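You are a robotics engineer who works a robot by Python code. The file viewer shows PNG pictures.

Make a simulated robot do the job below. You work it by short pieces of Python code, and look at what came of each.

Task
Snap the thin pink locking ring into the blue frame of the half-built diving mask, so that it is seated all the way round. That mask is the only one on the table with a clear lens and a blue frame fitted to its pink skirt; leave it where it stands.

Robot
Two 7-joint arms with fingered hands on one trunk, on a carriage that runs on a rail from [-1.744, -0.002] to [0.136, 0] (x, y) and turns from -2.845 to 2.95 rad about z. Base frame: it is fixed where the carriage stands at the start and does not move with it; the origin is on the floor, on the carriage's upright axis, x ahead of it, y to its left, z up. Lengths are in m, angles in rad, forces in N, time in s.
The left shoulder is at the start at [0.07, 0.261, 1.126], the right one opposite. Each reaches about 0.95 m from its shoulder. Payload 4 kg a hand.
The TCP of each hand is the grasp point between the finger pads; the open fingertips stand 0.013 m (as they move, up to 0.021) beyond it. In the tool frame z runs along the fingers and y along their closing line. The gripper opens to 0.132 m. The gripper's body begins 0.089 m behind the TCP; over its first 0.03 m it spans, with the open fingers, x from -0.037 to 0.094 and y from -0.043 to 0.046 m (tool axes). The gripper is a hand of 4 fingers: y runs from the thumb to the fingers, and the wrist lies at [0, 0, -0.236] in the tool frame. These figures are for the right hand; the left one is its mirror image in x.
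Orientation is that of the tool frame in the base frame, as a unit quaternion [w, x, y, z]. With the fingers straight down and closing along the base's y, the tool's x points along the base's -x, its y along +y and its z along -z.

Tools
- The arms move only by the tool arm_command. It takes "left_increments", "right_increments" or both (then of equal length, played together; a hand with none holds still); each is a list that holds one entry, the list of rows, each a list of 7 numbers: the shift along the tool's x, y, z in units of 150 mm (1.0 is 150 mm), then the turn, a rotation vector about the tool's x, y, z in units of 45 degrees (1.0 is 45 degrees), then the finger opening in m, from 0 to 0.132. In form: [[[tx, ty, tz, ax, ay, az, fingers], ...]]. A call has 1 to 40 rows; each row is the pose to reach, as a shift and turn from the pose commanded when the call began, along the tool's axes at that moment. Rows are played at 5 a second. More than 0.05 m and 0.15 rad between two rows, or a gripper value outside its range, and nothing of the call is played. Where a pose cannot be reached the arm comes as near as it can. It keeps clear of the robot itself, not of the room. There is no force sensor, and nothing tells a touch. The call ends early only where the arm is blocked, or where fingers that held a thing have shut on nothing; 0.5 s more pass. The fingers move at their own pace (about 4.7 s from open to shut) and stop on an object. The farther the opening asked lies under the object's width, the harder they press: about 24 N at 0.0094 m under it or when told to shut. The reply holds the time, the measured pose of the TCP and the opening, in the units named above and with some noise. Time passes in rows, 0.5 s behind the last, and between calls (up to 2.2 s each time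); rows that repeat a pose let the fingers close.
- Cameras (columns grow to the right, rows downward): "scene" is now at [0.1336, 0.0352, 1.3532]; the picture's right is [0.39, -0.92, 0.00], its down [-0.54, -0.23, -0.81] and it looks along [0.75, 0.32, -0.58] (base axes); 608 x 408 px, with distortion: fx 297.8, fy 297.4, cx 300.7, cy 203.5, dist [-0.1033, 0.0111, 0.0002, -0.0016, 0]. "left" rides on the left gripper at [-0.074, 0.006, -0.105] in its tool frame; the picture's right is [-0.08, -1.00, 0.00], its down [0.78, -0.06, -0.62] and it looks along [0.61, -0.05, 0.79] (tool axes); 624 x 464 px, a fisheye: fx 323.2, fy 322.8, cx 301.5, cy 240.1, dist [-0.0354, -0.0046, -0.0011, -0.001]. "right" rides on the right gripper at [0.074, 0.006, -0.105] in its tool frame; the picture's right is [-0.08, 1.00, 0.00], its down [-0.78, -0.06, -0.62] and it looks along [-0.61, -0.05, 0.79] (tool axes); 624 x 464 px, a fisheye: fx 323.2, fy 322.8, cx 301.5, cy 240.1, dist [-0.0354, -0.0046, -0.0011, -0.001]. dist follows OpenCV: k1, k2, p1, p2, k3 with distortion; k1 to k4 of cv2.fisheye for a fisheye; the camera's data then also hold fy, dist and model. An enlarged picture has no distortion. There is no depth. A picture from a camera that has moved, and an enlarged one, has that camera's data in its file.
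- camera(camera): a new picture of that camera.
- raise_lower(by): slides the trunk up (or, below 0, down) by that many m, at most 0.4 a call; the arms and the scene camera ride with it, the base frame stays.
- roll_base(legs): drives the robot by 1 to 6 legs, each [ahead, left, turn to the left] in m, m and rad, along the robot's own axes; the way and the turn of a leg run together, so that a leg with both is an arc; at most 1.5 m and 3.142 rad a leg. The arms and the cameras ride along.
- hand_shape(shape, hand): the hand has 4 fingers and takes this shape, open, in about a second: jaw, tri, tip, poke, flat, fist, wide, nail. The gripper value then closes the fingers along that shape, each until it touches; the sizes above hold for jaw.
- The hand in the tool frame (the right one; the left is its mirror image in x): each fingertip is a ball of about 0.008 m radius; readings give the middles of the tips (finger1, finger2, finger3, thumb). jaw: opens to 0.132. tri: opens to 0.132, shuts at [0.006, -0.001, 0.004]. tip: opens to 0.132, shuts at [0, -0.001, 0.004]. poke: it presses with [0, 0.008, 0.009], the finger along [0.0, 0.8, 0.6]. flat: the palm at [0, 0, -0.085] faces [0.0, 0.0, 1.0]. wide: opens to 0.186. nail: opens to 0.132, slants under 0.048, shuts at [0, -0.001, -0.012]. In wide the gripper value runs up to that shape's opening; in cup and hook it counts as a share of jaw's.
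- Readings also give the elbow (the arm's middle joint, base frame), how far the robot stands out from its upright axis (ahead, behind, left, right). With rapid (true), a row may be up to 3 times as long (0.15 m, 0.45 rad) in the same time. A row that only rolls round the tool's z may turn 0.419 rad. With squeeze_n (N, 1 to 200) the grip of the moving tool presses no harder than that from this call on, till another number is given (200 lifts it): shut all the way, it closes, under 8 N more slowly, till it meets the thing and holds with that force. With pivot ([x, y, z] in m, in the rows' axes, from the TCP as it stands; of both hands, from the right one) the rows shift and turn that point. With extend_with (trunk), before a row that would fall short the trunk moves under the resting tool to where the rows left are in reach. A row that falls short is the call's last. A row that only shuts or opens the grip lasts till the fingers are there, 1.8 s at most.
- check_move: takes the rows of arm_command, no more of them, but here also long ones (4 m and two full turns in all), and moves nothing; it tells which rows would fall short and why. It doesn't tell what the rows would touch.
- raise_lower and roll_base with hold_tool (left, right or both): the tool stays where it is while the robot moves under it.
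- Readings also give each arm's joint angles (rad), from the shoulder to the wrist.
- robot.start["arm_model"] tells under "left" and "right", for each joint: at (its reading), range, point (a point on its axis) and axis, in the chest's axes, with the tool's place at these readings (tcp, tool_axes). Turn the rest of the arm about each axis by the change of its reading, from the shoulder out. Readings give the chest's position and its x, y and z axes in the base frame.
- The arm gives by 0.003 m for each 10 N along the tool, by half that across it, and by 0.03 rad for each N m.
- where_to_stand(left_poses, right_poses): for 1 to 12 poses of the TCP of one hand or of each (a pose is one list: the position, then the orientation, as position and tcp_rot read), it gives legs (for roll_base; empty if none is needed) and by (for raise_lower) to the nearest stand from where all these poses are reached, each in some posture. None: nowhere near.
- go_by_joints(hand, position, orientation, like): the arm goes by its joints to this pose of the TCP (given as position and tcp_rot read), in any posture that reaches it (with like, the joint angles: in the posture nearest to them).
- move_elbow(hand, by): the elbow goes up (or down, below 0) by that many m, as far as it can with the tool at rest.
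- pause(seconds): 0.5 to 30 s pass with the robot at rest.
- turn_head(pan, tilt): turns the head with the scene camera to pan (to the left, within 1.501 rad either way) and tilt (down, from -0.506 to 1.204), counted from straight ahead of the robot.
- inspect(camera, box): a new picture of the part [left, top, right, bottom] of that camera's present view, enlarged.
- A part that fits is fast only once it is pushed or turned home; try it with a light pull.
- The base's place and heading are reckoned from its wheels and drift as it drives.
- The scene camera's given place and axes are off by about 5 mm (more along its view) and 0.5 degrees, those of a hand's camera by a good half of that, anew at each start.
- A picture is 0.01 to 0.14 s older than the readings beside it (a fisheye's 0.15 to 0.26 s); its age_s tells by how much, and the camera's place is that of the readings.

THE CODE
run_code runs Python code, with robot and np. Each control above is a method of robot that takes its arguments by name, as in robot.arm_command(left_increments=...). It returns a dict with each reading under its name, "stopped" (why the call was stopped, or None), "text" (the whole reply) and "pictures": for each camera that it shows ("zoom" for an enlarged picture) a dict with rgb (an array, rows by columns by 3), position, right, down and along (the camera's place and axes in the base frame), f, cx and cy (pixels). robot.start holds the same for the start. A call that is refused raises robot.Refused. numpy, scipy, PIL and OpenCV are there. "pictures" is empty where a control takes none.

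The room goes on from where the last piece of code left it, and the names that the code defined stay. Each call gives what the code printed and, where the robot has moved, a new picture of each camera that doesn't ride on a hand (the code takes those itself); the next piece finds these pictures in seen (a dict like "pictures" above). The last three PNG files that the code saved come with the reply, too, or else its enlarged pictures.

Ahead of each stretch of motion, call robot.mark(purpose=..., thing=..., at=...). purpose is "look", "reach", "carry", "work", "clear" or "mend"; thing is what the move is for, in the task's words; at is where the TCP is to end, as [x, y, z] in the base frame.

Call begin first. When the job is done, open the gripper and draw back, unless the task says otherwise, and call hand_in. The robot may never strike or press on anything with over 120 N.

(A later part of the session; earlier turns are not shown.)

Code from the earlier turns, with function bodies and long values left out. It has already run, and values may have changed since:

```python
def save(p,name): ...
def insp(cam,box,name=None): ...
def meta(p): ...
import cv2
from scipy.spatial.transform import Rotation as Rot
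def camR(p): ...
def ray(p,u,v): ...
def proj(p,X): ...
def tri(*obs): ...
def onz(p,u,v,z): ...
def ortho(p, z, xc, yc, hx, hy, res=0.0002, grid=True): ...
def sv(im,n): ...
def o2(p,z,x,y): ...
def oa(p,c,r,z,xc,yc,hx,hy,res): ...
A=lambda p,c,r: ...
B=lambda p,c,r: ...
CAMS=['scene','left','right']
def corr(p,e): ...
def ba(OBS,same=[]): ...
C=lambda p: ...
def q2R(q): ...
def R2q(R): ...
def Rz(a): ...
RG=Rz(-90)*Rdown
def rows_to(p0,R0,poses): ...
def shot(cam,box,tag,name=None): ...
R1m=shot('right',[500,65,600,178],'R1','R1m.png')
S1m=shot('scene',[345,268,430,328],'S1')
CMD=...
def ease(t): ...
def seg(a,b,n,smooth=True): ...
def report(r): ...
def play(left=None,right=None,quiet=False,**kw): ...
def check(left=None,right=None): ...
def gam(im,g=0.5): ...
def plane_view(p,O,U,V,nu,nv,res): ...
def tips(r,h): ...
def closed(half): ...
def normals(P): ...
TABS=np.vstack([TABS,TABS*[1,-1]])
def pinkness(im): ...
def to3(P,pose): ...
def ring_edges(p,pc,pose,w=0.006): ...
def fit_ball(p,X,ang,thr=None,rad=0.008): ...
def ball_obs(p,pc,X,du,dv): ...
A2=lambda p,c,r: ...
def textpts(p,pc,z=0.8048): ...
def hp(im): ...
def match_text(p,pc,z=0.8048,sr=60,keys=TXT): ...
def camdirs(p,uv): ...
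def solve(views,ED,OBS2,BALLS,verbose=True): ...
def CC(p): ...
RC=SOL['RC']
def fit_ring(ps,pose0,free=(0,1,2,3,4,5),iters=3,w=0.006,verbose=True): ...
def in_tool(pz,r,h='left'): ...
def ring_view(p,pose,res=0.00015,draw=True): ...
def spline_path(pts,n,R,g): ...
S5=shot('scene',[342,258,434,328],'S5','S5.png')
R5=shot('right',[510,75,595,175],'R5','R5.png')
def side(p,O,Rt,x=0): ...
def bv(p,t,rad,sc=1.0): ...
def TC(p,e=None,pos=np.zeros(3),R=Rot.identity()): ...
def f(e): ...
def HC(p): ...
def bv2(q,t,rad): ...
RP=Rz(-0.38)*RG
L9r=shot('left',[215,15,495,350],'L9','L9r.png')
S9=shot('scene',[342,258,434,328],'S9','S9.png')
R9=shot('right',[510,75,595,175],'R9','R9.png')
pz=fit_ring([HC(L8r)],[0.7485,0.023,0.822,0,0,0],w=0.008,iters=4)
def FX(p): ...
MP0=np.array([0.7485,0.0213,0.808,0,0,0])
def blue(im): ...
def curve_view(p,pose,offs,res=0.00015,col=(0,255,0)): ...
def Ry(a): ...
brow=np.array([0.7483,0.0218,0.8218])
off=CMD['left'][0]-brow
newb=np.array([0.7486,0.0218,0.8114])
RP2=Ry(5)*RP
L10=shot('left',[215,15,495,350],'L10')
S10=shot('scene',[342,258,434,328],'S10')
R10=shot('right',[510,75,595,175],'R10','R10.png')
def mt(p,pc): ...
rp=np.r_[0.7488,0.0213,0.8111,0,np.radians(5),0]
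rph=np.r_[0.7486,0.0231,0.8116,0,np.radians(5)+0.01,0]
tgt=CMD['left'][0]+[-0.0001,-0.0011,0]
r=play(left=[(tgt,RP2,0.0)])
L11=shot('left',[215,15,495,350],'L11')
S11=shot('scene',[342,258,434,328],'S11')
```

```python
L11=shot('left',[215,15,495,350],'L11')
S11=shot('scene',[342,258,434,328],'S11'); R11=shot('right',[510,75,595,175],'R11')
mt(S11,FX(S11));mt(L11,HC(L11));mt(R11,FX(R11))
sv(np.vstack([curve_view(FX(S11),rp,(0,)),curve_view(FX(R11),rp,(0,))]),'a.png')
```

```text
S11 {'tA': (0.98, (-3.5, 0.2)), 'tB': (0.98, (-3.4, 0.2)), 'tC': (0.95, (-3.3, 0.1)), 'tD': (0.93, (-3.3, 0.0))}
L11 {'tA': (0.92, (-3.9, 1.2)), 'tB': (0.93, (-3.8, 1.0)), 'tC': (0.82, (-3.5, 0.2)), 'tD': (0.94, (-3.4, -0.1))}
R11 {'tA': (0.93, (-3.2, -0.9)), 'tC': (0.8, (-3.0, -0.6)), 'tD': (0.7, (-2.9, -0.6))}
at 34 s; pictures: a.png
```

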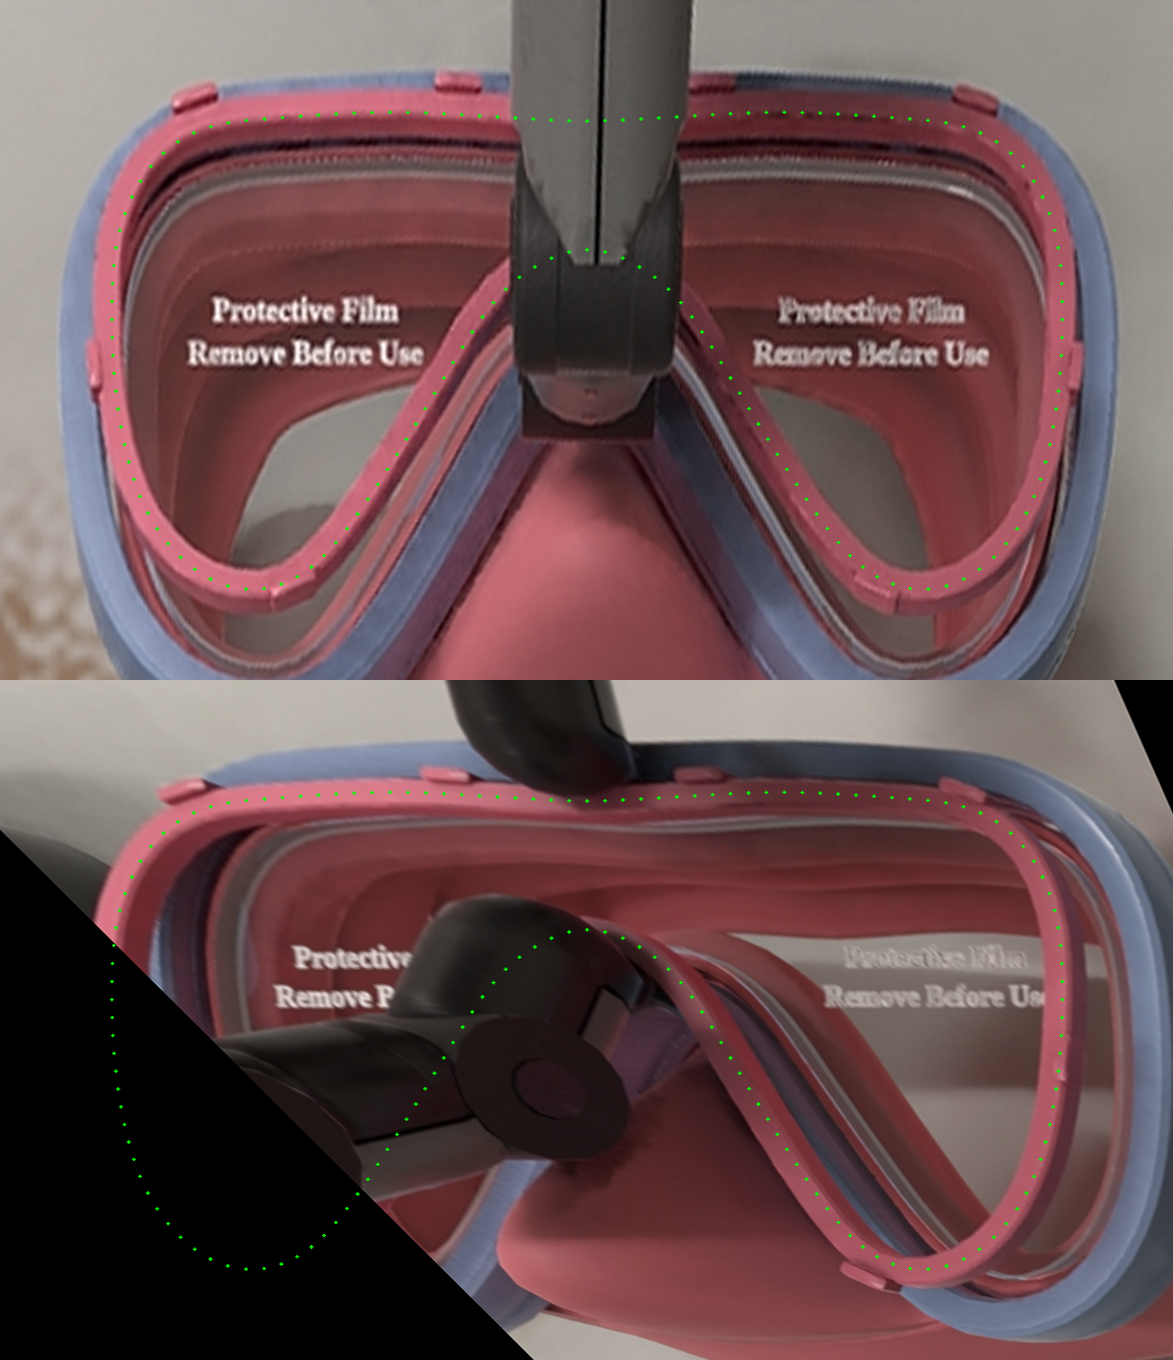

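```python
tgt=CMD['left'][0]+[0,-0.0003,-0.0004]
robot.mark(purpose='clear',thing='thin pink locking ring',at=list(tgt))
r=play(left=[(tgt,RP2,0.0),(tgt,RP2,0.0205)])
print(r['left_fingertips'])
def look(tag,left=True):
    global Lx,Sx,Rx
    Sx=shot('scene',[342,258,434,328],'S'+tag); Rx=shot('right',[510,75,595,175],'R'+tag,'R.png')
    mt(Sx,FX(Sx));mt(Rx,FX(Rx))
    ims=[curve_view(FX(Sx),MP0,()),curve_view(FX(Rx),MP0,())]
    if left:
        Lx=shot('left',[215,15,495,350],'L'+tag); mt(Lx,HC(Lx)); sv(curve_view(HC(Lx),MP0,()),'b.png')
    sv(np.vstack(ims),'a.png')
    return Lx,Sx,Rx
V12=look('12')
```

```text
left pos [0.7399 0.0203 0.8066] meas-cmd mm [-0.8 -0.1 -0.3] rot err [ 0.0031 -0.0052 -0.0006] open 0.0187
right pos [ 0.7327 -0.2292  0.907 ] meas-cmd mm [-0.8  0.1 -0.2] rot err [-0.     -0.002   0.0009] open 0.1319
stopped None t 34.9 chest [0.1307, -0.0004, 1.1269]
[[-0.0222, 0.0819, 0.0003], [0.0002, 0.0155, -0.0104], [0.0236, 0.0833, 0.001], [-0.0007, -0.0221, -0.0125]]
S12 {'tA': (0.99, (-3.1, 0.2)), 'tB': (0.98, (-3.1, 0.1)), 'tC': (0.93, (-2.9, 0.1)), 'tD': (0.93, (-2.9, 0.0))}
R12 {'tA': (0.95, (-2.8, -1.0)), 'tC': (0.77, (-2.6, -0.7)), 'tD': (0.65, (-2.5, -0.7))}
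L12 {'tA': (0.93, (-2.7, 1.5)), 'tB': (0.93, (-2.6, 1.3)), 'tC': (0.86, (-2.4, 0.9)), 'tD': (0.94, (-2.3, 0.7))}
at 35 s; pictures: scene, R.png, b.png, a.png
```

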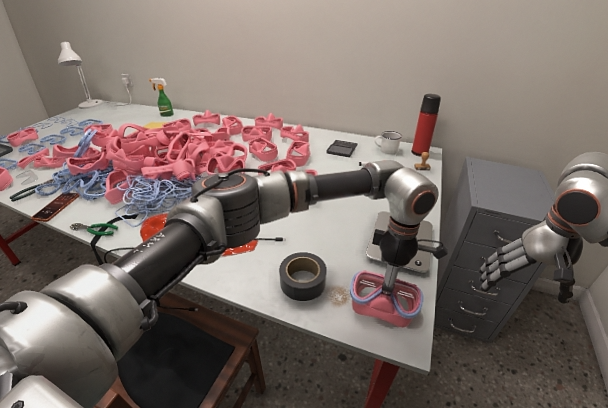

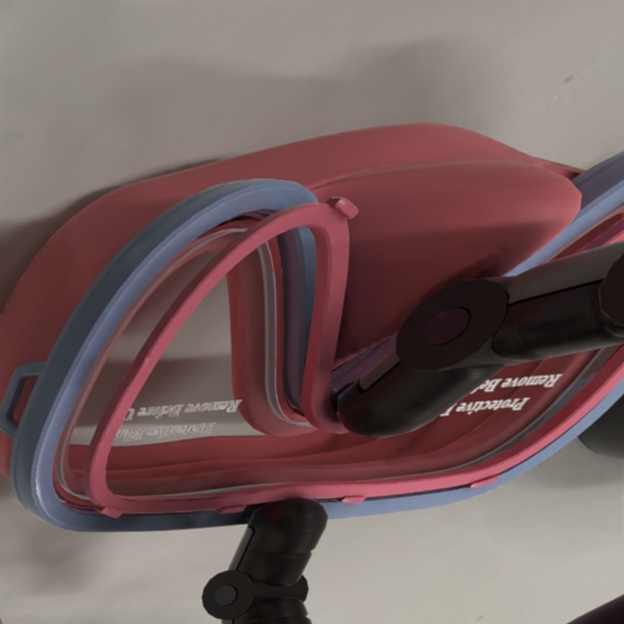

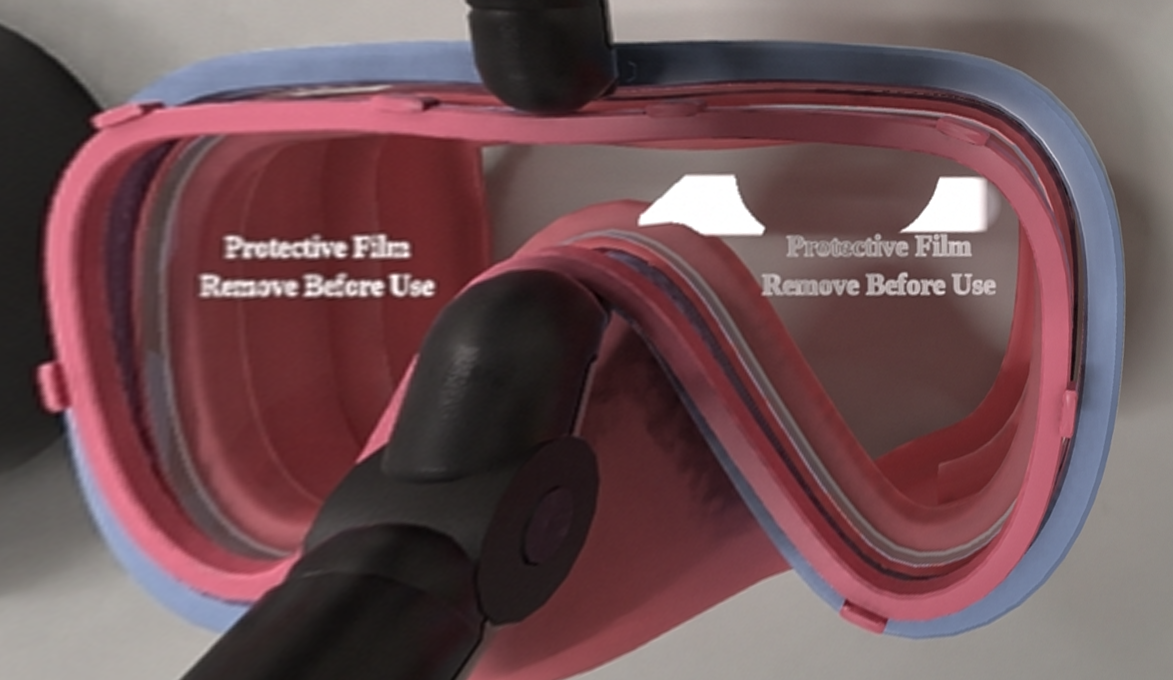

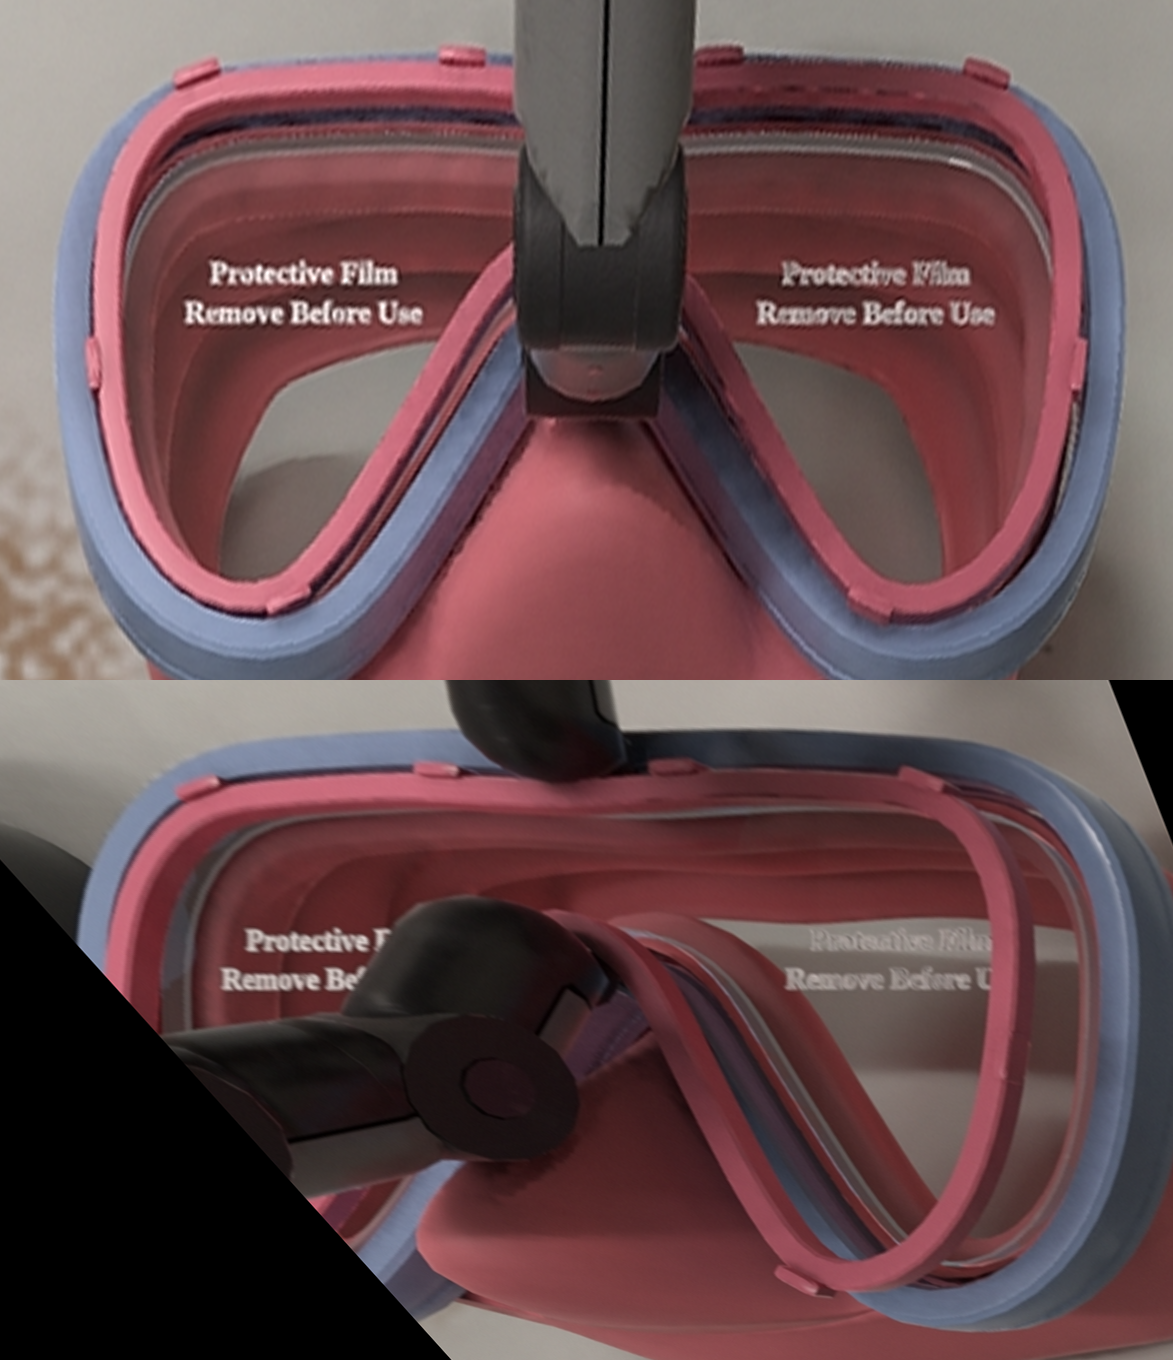

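```python
V12=look('12')
```

```text
S12 {'tA': (0.98, (-3.2, 0.2)), 'tB': (0.98, (-3.1, 0.1)), 'tC': (0.91, (-3.0, 0.1)), 'tD': (0.93, (-3.0, 0.0))}
R12 {'tA': (0.95, (-2.9, -1.0)), 'tC': (0.79, (-2.7, -0.7)), 'tD': (0.69, (-2.6, -0.7))}
L12 {'tA': (0.93, (-2.7, 1.5)), 'tB': (0.93, (-2.6, 1.3)), 'tC': (0.86, (-2.4, 0.9)), 'tD': (0.94, (-2.3, 0.7))}
at 35 s; pictures: R.png, b.png, a.png
```

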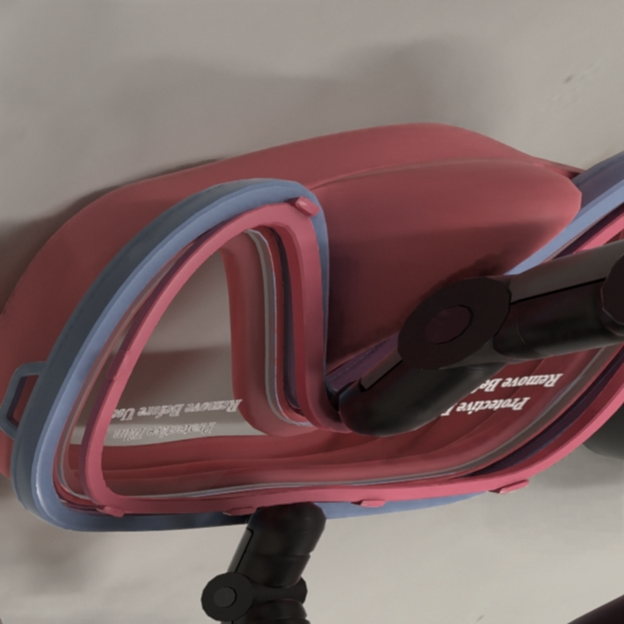

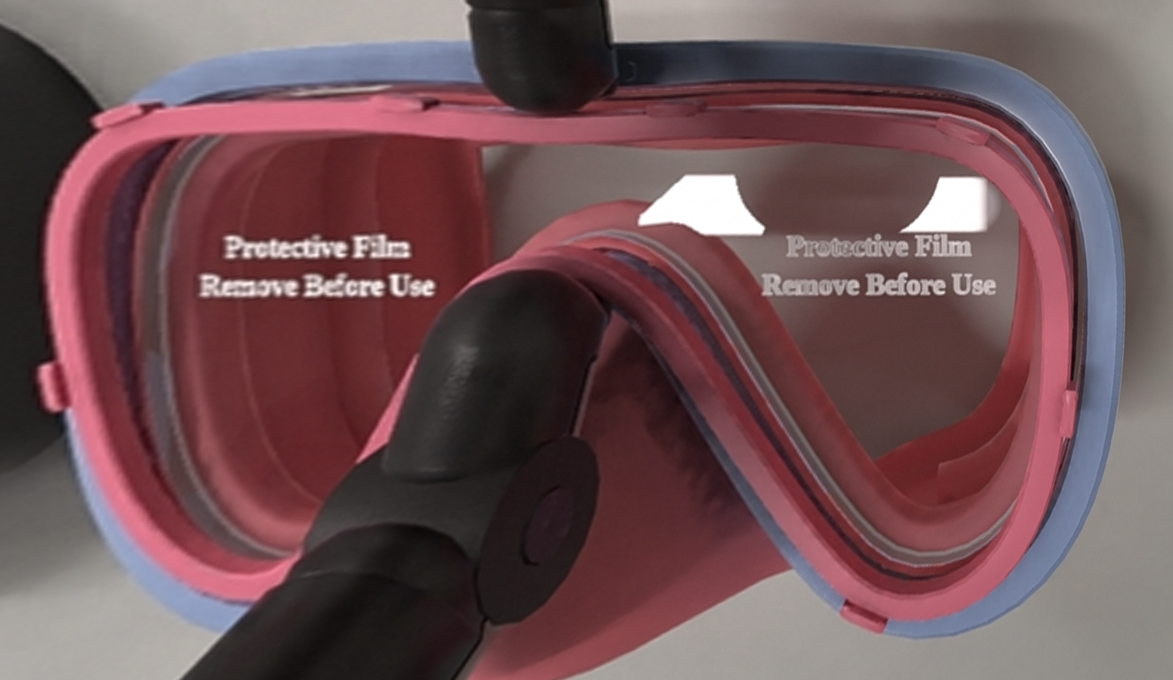

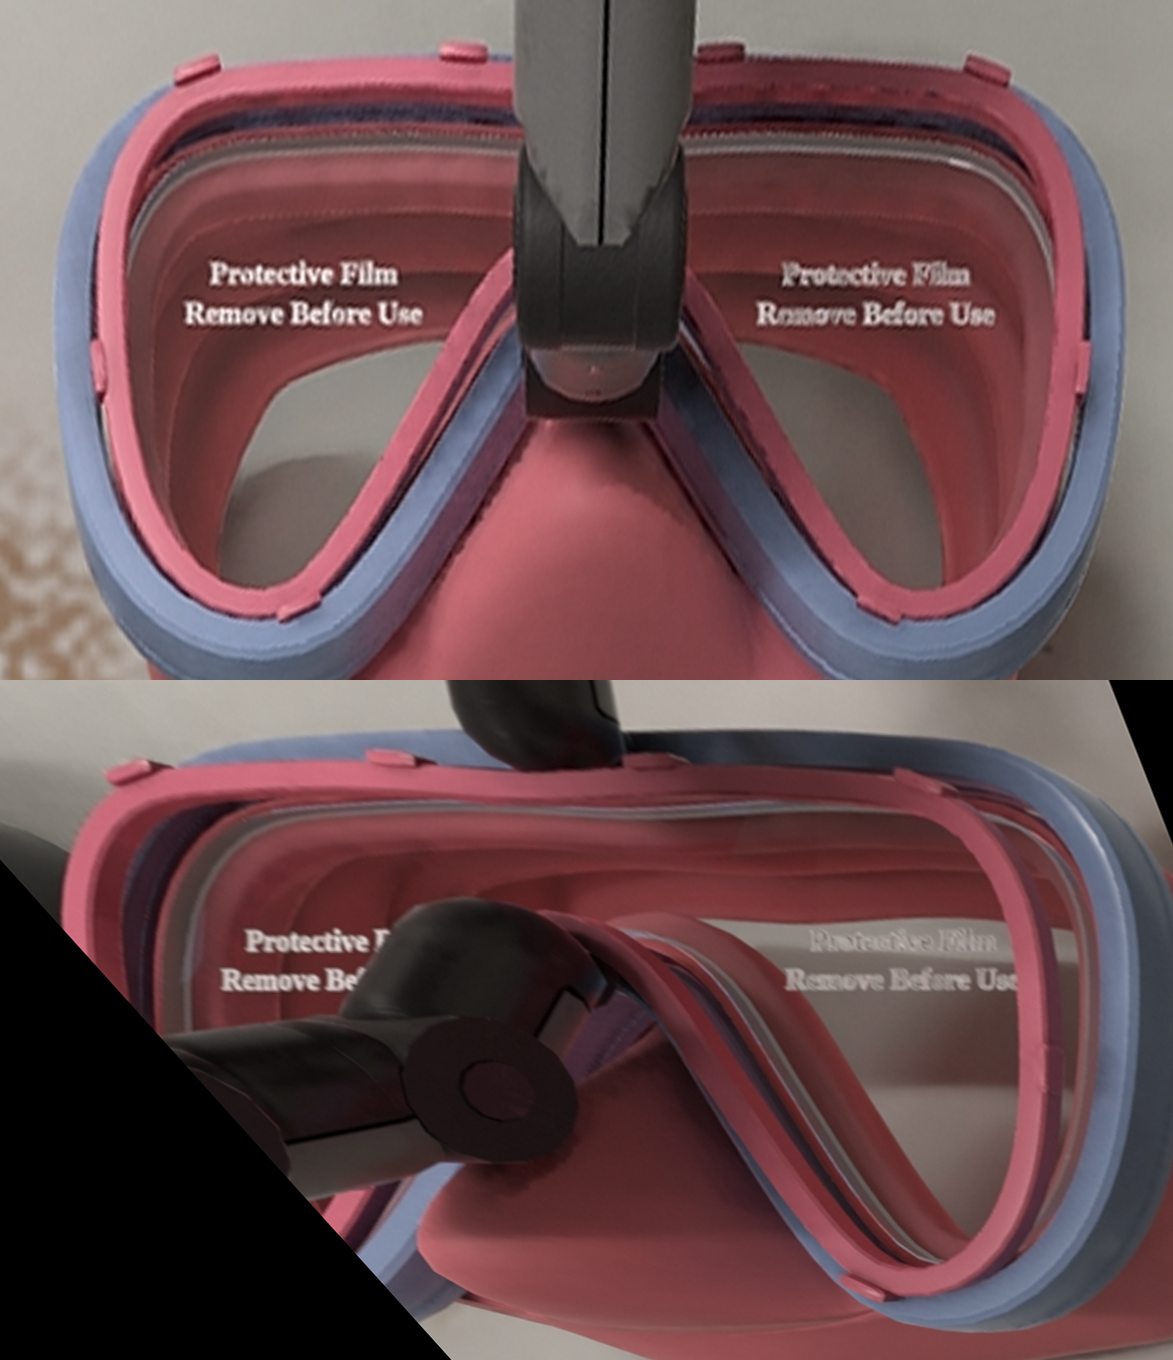

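```python
tgt=CMD['left'][0]+[0,0,0.0008]
robot.mark(purpose='clear',thing='thin pink locking ring',at=list(tgt))
r=play(left=[(tgt,RP2,0.024),(tgt,RP2,0.027)])
print(r['left_fingertips'])
V13=look('13')
```

```text
left pos [0.74   0.0203 0.8068] meas-cmd mm [-0.7 -0.1 -0.9] rot err [ 0.0031 -0.0052 -0.0006] open 0.025
right pos [ 0.7327 -0.2292  0.907 ] meas-cmd mm [-0.8  0.1 -0.2] rot err [-0.     -0.002   0.0009] open 0.1319
stopped None t 36.1 chest [0.1308, -0.0004, 1.1269]
[[-0.0222, 0.0819, 0.0003], [-0.0003, 0.019, -0.011], [0.0236, 0.0833, 0.001], [0.0006, -0.0247, -0.0126]]
S13 {'tA': (0.97, (-4.0, 0.2)), 'tB': (0.97, (-4.0, 0.1)), 'tC': (0.91, (-3.8, 0.1)), 'tD': (0.92, (-3.8, 0.0))}
R13 {'tA': (0.94, (-3.8, -0.8)), 'tC': (0.77, (-3.5, -0.6)), 'tD': (0.75, (-3.4, -0.7))}
L13 {'tA': (0.92, (-3.9, 2.4)), 'tB': (0.92, (-3.8, 2.1)), 'tC': (0.83, (-3.5, 1.2)), 'tD': (0.93, (-3.4, 0.9))}
at 36 s; pictures: scene, R.png, b.png, a.png
```

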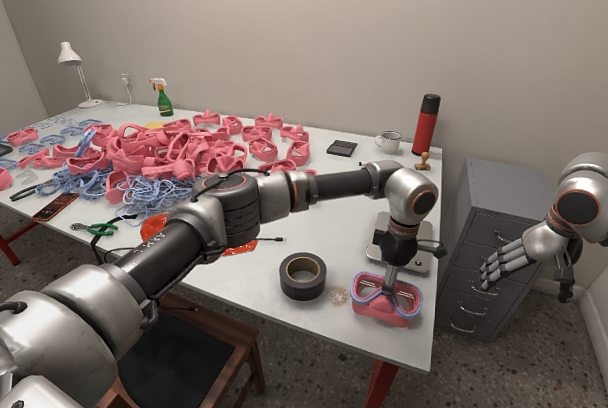

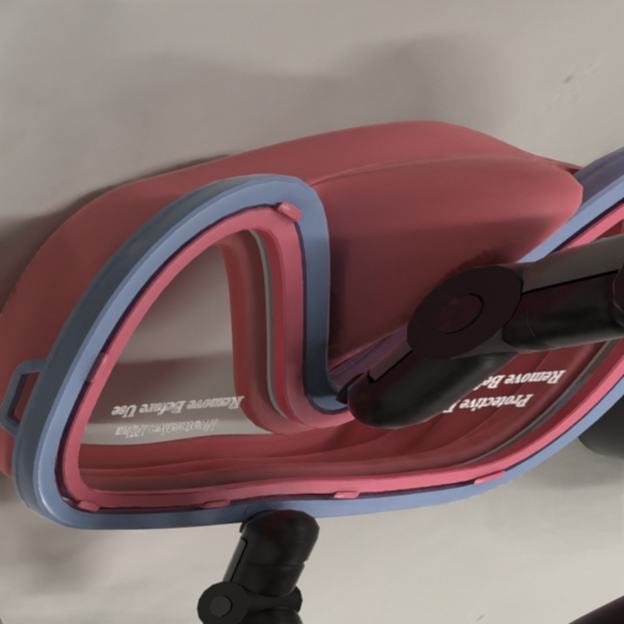

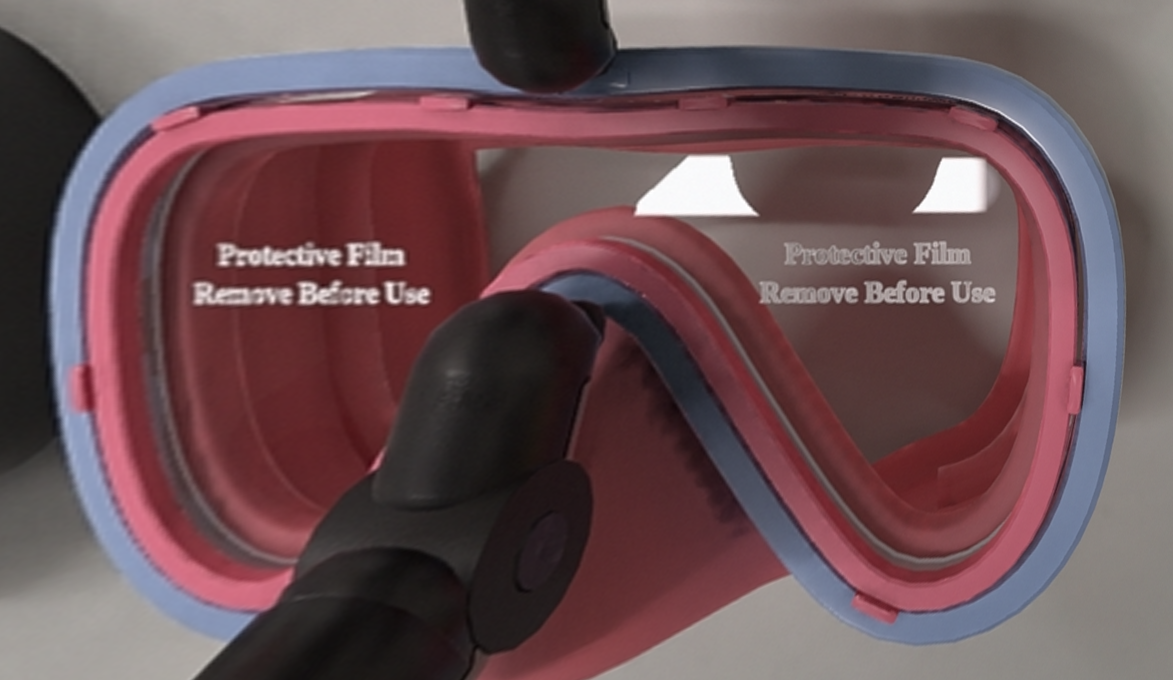

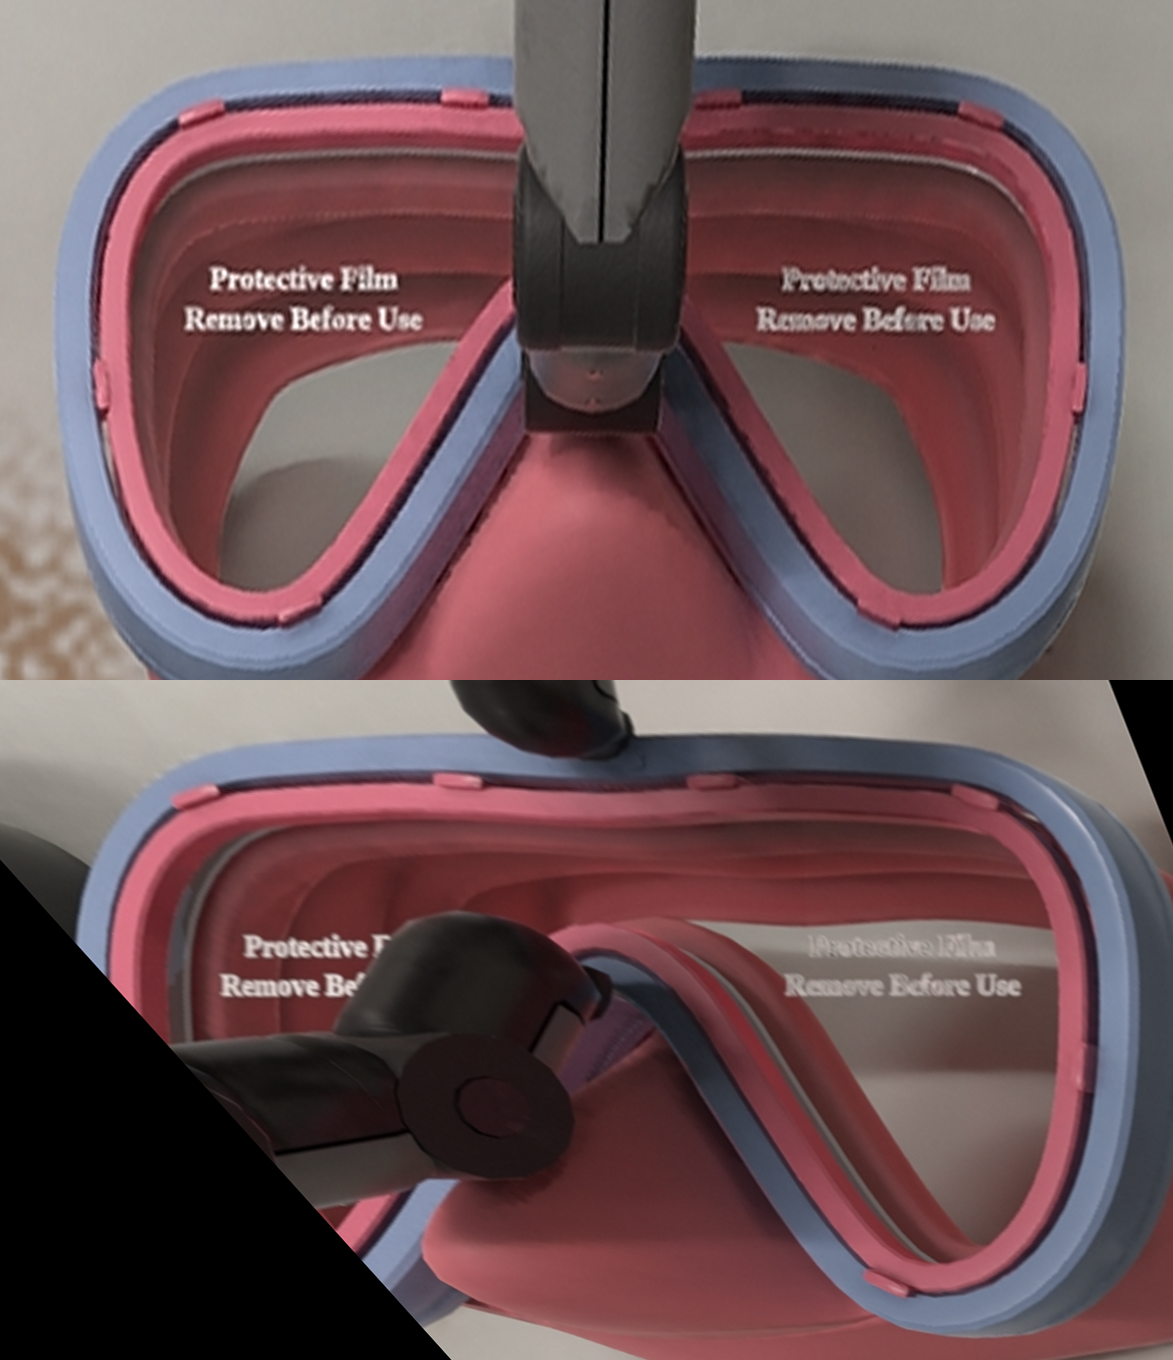

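```python
RINGP=np.array([0.7483,0.0213,0.808])
def closeups(tag,cam,idx=range(8),hw=0.011,pcf=None):
    full=shot(cam,None,tag); pcf=pcf or (HC if cam=='left' else FX); out=[]
    for k in idx:
        X=RINGP+np.r_[TABS[k],0]; uv=proj(pcf(full),[X+[a*hw,b*hw,0] for a in (-1,1) for b in (-1,1)])
        lo=np.floor(uv.min(0));hi=np.ceil(uv.max(0));c=(lo+hi)/2;h=max((hi-lo).max()/2,12);H,W=full['rgb'].shape[:2]
        box=[int(max(0,c[0]-h)),int(max(0,c[1]-h)),int(min(W,c[0]+h)),int(min(H,c[1]+h))]
        try:
            p=pcf(shot(cam,box,tag)); o=p['position'];d=(X-o)/np.linalg.norm(X-o);e1=np.cross(d,[0,0,1]);e1/=np.linalg.norm(e1);e2=np.cross(d,e1)
            im=gam(plane_view(p,X-hw*e1-hw*e2,e1,e2,400,400,hw/200),0.75).copy()
        except Exception as ex: im=np.zeros((400,400,3),np.uint8)
        cv2.putText(im,str(k),(5,20),0,0.7,(255,255,0),2); out.append(im)
    return out
def grid(ims): return np.vstack([np.hstack(ims[i:i+4]) for i in range(0,len(ims),4)])
V13=look('13')
CU13={c:closeups('X13',c) for c in CAMS}
for c in CAMS: sv(grid(CU13[c]),'cu_'+c+'.png')
```

```text
S13 {'tA': (0.97, (-4.0, 0.2)), 'tB': (0.97, (-4.0, 0.1)), 'tC': (0.91, (-3.8, 0.1)), 'tD': (0.92, (-3.8, 0.0))}
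R13 {'tA': (0.94, (-3.8, -0.8)), 'tC': (0.77, (-3.5, -0.6)), 'tD': (0.75, (-3.4, -0.7))}
L13 {'tA': (0.92, (-3.9, 2.4)), 'tB': (0.92, (-3.8, 2.1)), 'tC': (0.83, (-3.5, 1.2)), 'tD': (0.93, (-3.4, 0.9))}
at 36 s; pictures: cu_scene.png, cu_left.png, cu_right.png
```

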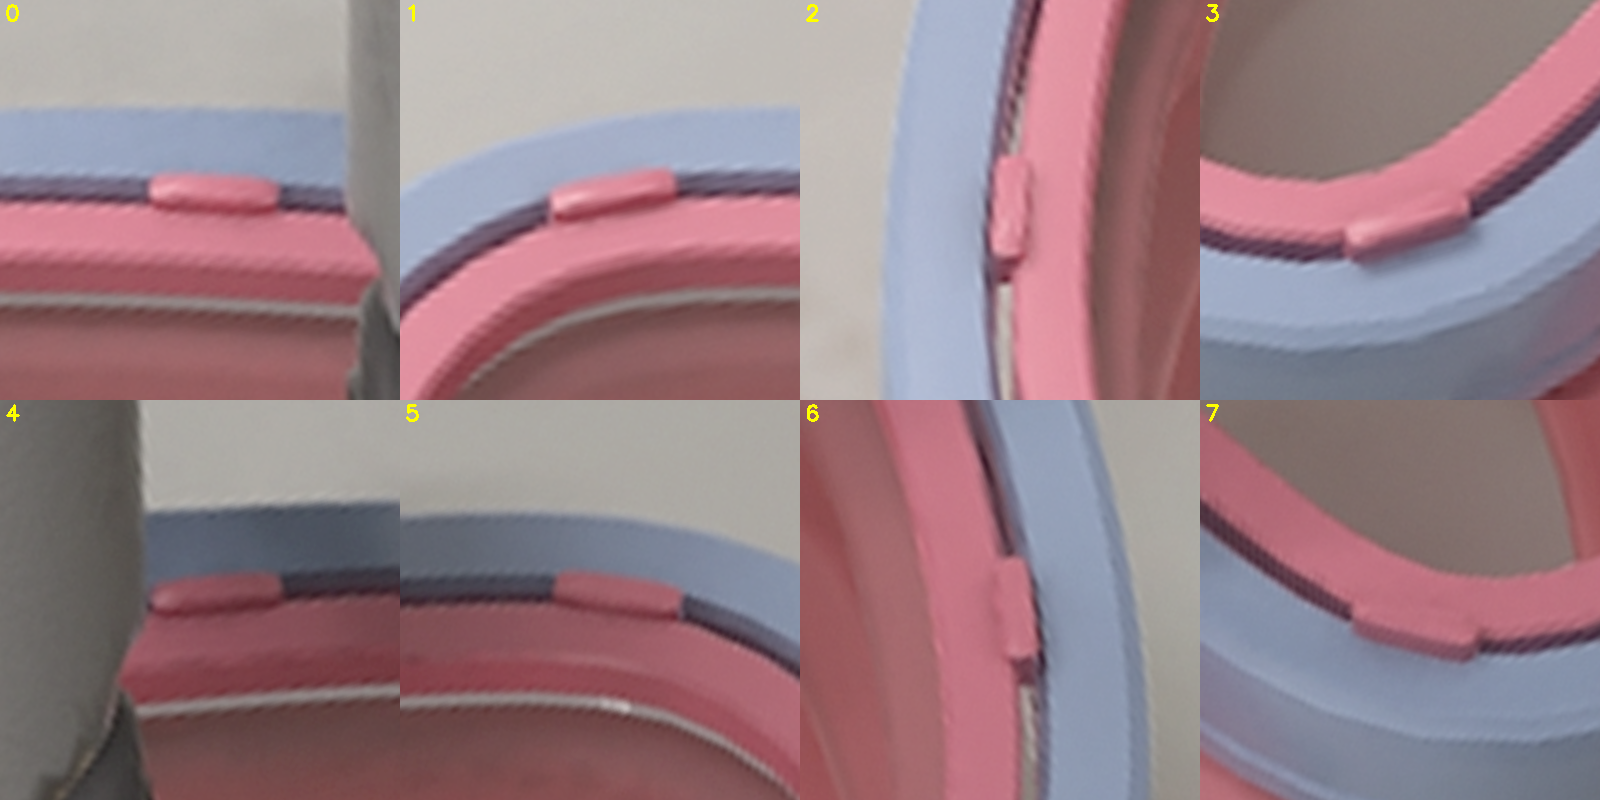

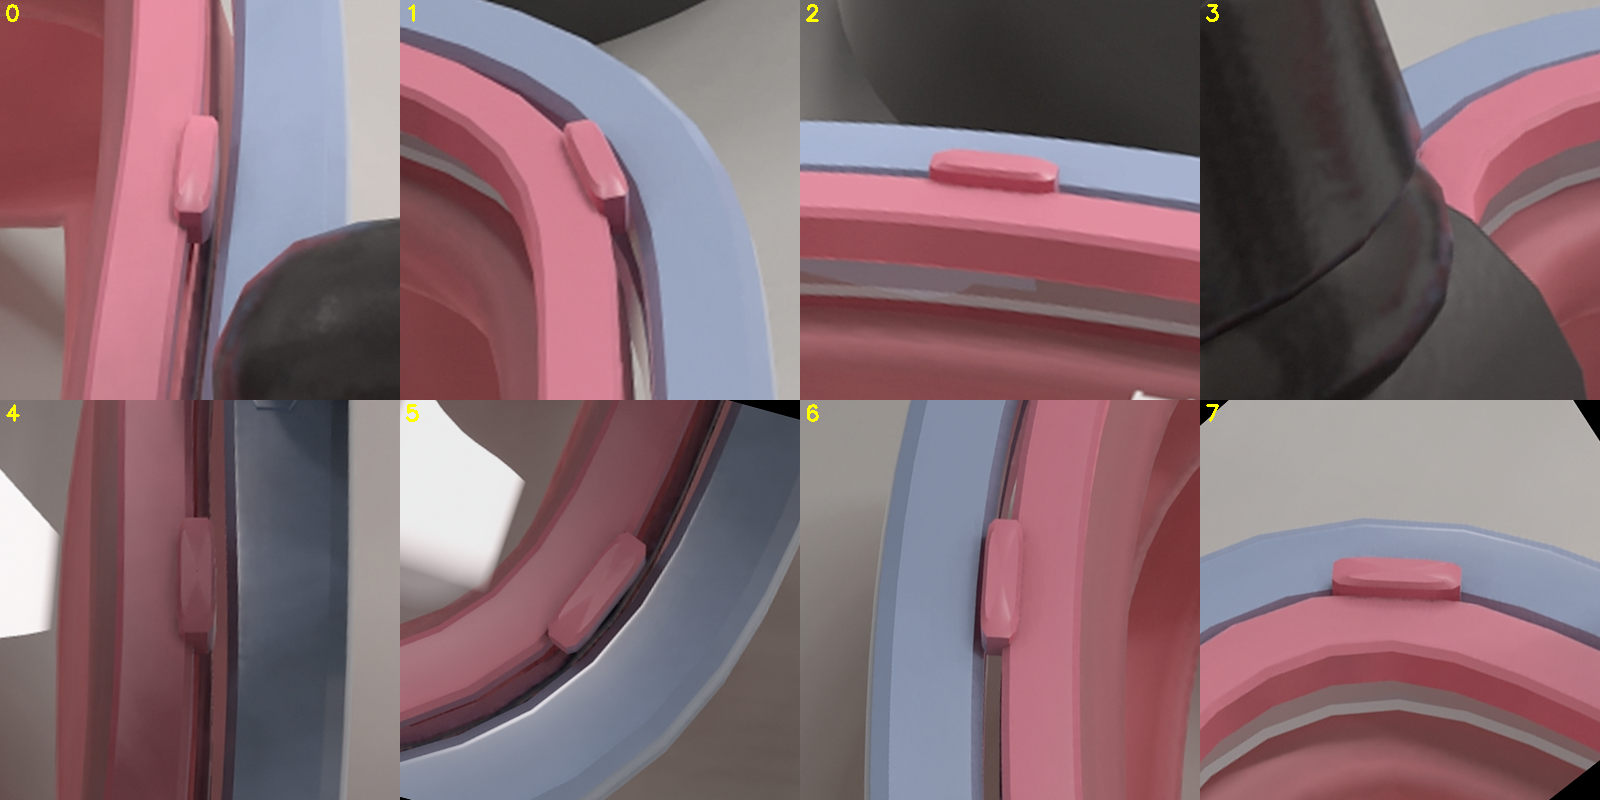

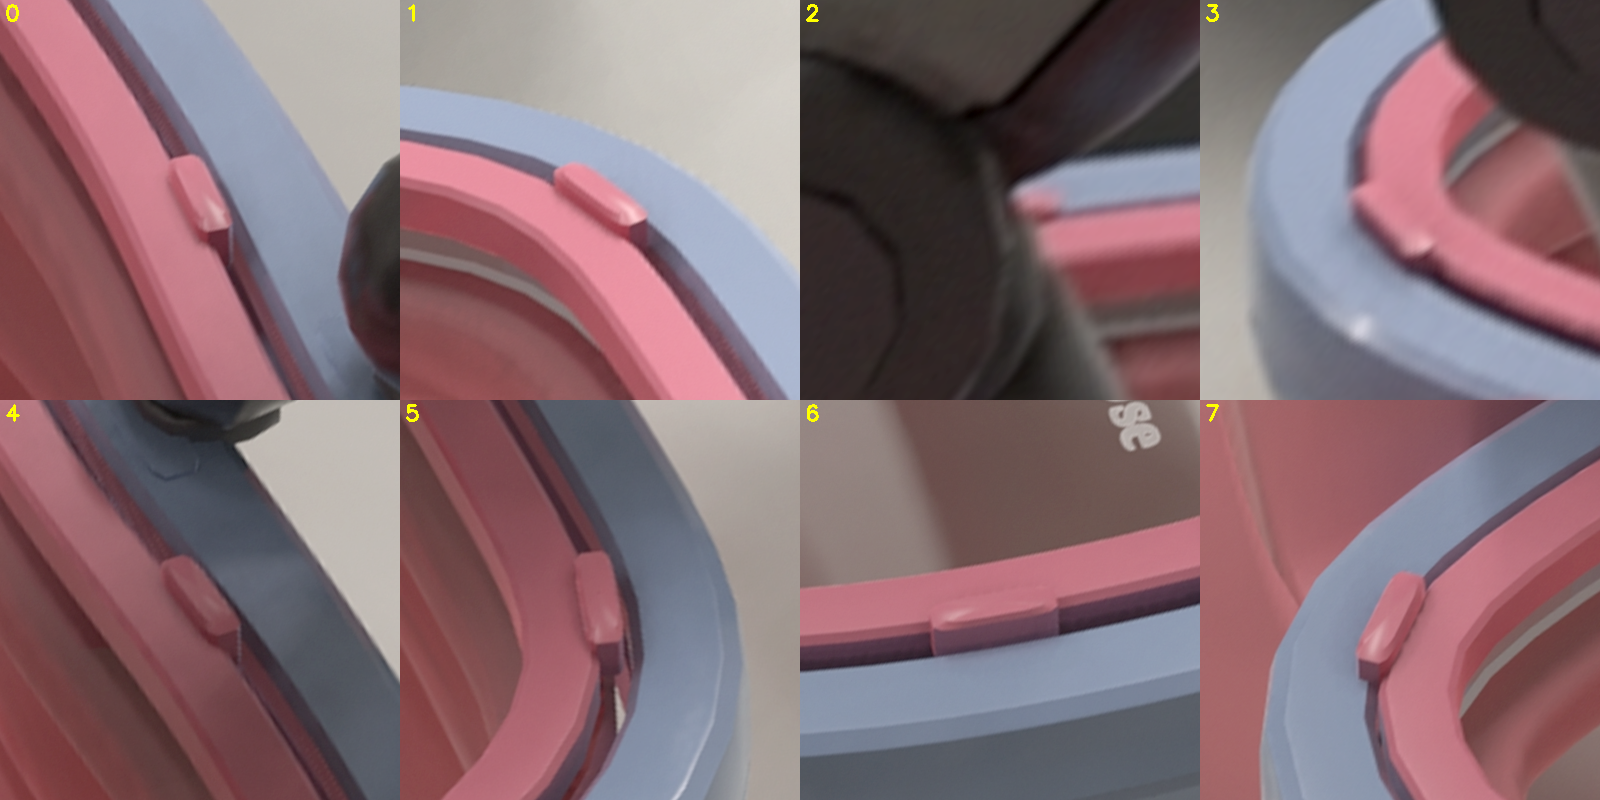

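```python
tgt=[0.70,-0.022,0.865]
robot.mark(purpose='reach',thing='thin pink locking ring',at=tgt)
p0=CMD['left'][0]
path=spline_path([p0,p0+[0.001,0,0.035],[0.725,0.005,0.865],tgt],8,RP2,0.027)
path=[(p,q[1],g) for (p,_,g),q in zip(path,seg(CMD['left'],(tgt,RG,0.027),8))]
r=play(left=path,squeeze_n=200)
r=robot.hand_shape(shape='poke',hand='left'); print(r['left_fingertips'],r['left_opening']); report(r)
r14=r
L14=shot('left',None,'L14','L14.png'); S14=shot('scene',[335,215,445,330],'S14','S14.png'); R14=shot('right',[505,60,624,190],'R14','R14.png')
```

```text
left pos [ 0.7009 -0.0223  0.864 ] meas-cmd mm [ 0.9 -0.3 -1. ] rot err [ 0.0028 -0.     -0.0014] open 0.0279
right pos [ 0.7328 -0.2292  0.907 ] meas-cmd mm [-0.7  0.1 -0.2] rot err [-0.     -0.002   0.0009] open 0.1319
stopped None t 38.2 chest [0.1308, -0.0004, 1.1269]
[[-0.0224, 0.0072, -0.0298], [-0.0001, 0.0135, -0.0283], [0.0233, 0.0089, -0.0304], [-0.0007, 0.0015, 0.0035]] 0.0
left pos [ 0.701  -0.0221  0.864 ] meas-cmd mm [ 1.  -0.1 -1. ] rot err [ 0.0028 -0.     -0.0014] open 0.0
right pos [ 0.7327 -0.2292  0.907 ] meas-cmd mm [-0.8  0.1 -0.2] rot err [-0.     -0.002   0.0009] open 0.1319
stopped None t 39.8 chest [0.1308, -0.0004, 1.1269]
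at 40 s; pictures: scene, L14.png, S14.png, R14.png
```

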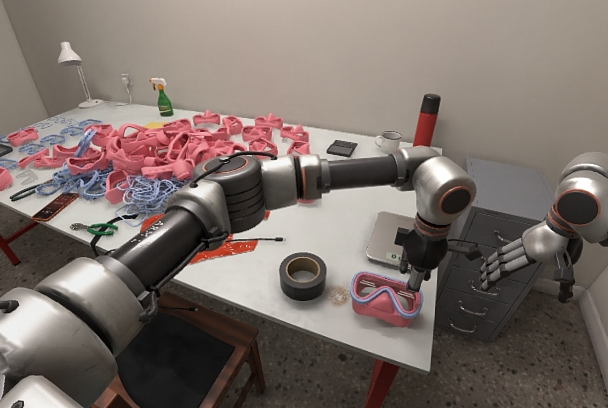

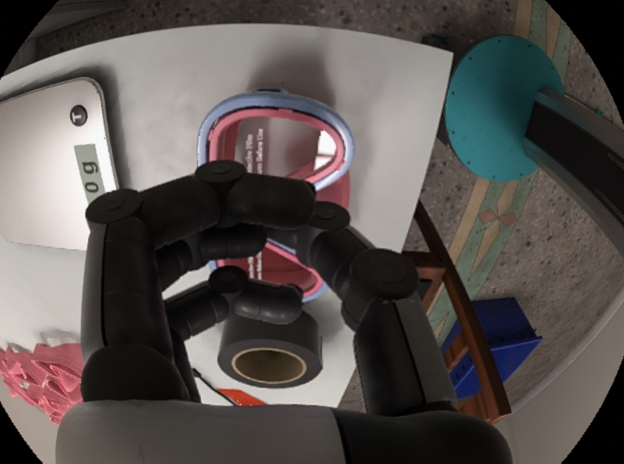

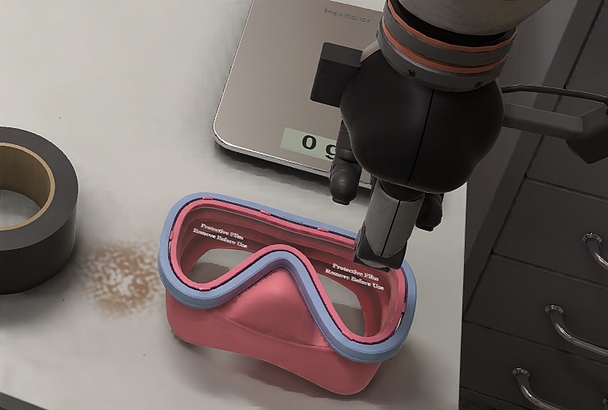

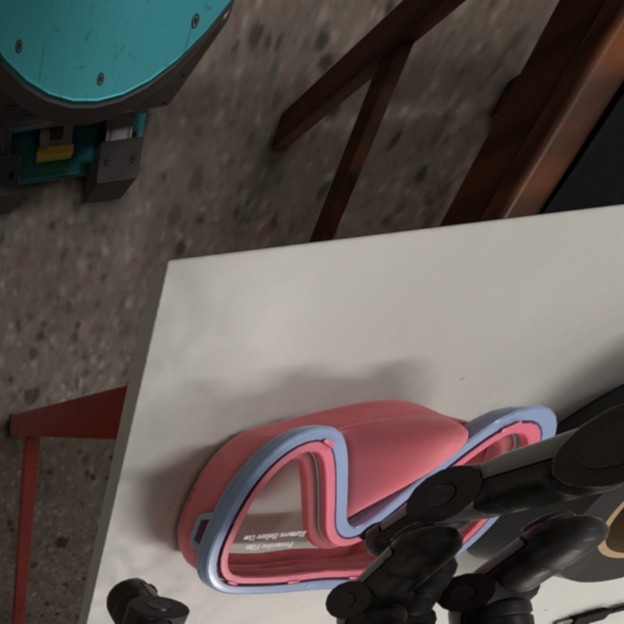

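```python
RB=np.array([0.7482,0.0206]); N_=normals(RC)
NAIL=np.array([0,0.0039,0.0135])
def tabframe(k):
    d=np.linalg.norm(RC-TABS[k],axis=1); i=d.argmin(); n=N_[i]; t=np.array([-n[1],n[0]]); c=RC[i]+t*((TABS[k]-RC[i])@t); return c,n
for k in range(8): c,n=tabframe(k); print(k,np.round(c*1000,1),np.round(np.degrees(np.arctan2(n[1],n[0]))))
def ppose(k,yaw,h,out=0.0008):
    c,n=tabframe(k); R=Rz(yaw)*RG
    return (np.r_[RB+c+out*n,0.8096+h]-R.apply(NAIL),R,0.0)
CMD['left'][2]=0.0
a=ppose(7,-25,0.003);print(a[0])
robot.mark(purpose='reach',thing='thin pink locking ring',at=list(a[0]))
path=spline_path([CMD['left'][0],a[0]+[0,0,0.022],a[0]],7,RG,0.0)
path=[(p,q[1],g) for (p,_,g),q in zip(path,seg(CMD['left'],a,7))]
r=play(left=path); print(r['left_fingertips'])
def tabview(k,tag,hw=0.016): return np.hstack([closeups(tag,c,[k],hw)[0] for c in CAMS])
TV=[tabview(7,'X15')]; sv(TV[-1],'t.png')
V=look('15',left=False)
```

```text
0 [ 0.9 19. ] -3.0
1 [-1.3 57.7] 16.0
2 [-38.8  70.9] 95.0
3 [-69.   44.4] -160.0
4 [  0.9 -19. ] 3.0
5 [ -1.3 -57.7] -16.0
6 [-38.8 -70.9] -95.0
7 [-69.  -44.4] 160.0
[ 0.67491086 -0.02187848  0.8261    ]
left pos [ 0.6753 -0.0229  0.825 ] meas-cmd mm [ 0.4 -1.  -1.1] rot err [ 0.0026 -0.0078 -0.0012] open 0.0
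right pos [ 0.7327 -0.2291  0.907 ] meas-cmd mm [-0.8  0.2 -0.2] rot err [-0.     -0.002   0.0009] open 0.1319
stopped None t 41.5 chest [0.1308, -0.0003, 1.1269]
[[-0.0231, 0.0115, -0.0325], [-0.0007, 0.0121, -0.0323], [0.0229, 0.012, -0.0331], [0.0002, -0.0004, 0.0037]]
S15 {'tA': (0.98, (-3.5, 0.1)), 'tB': (0.97, (-3.4, 0.1))}
R15 {'tD': (0.88, (-3.0, -0.5))}
at 42 s; pictures: scene, t.png, R.png, a.png
```

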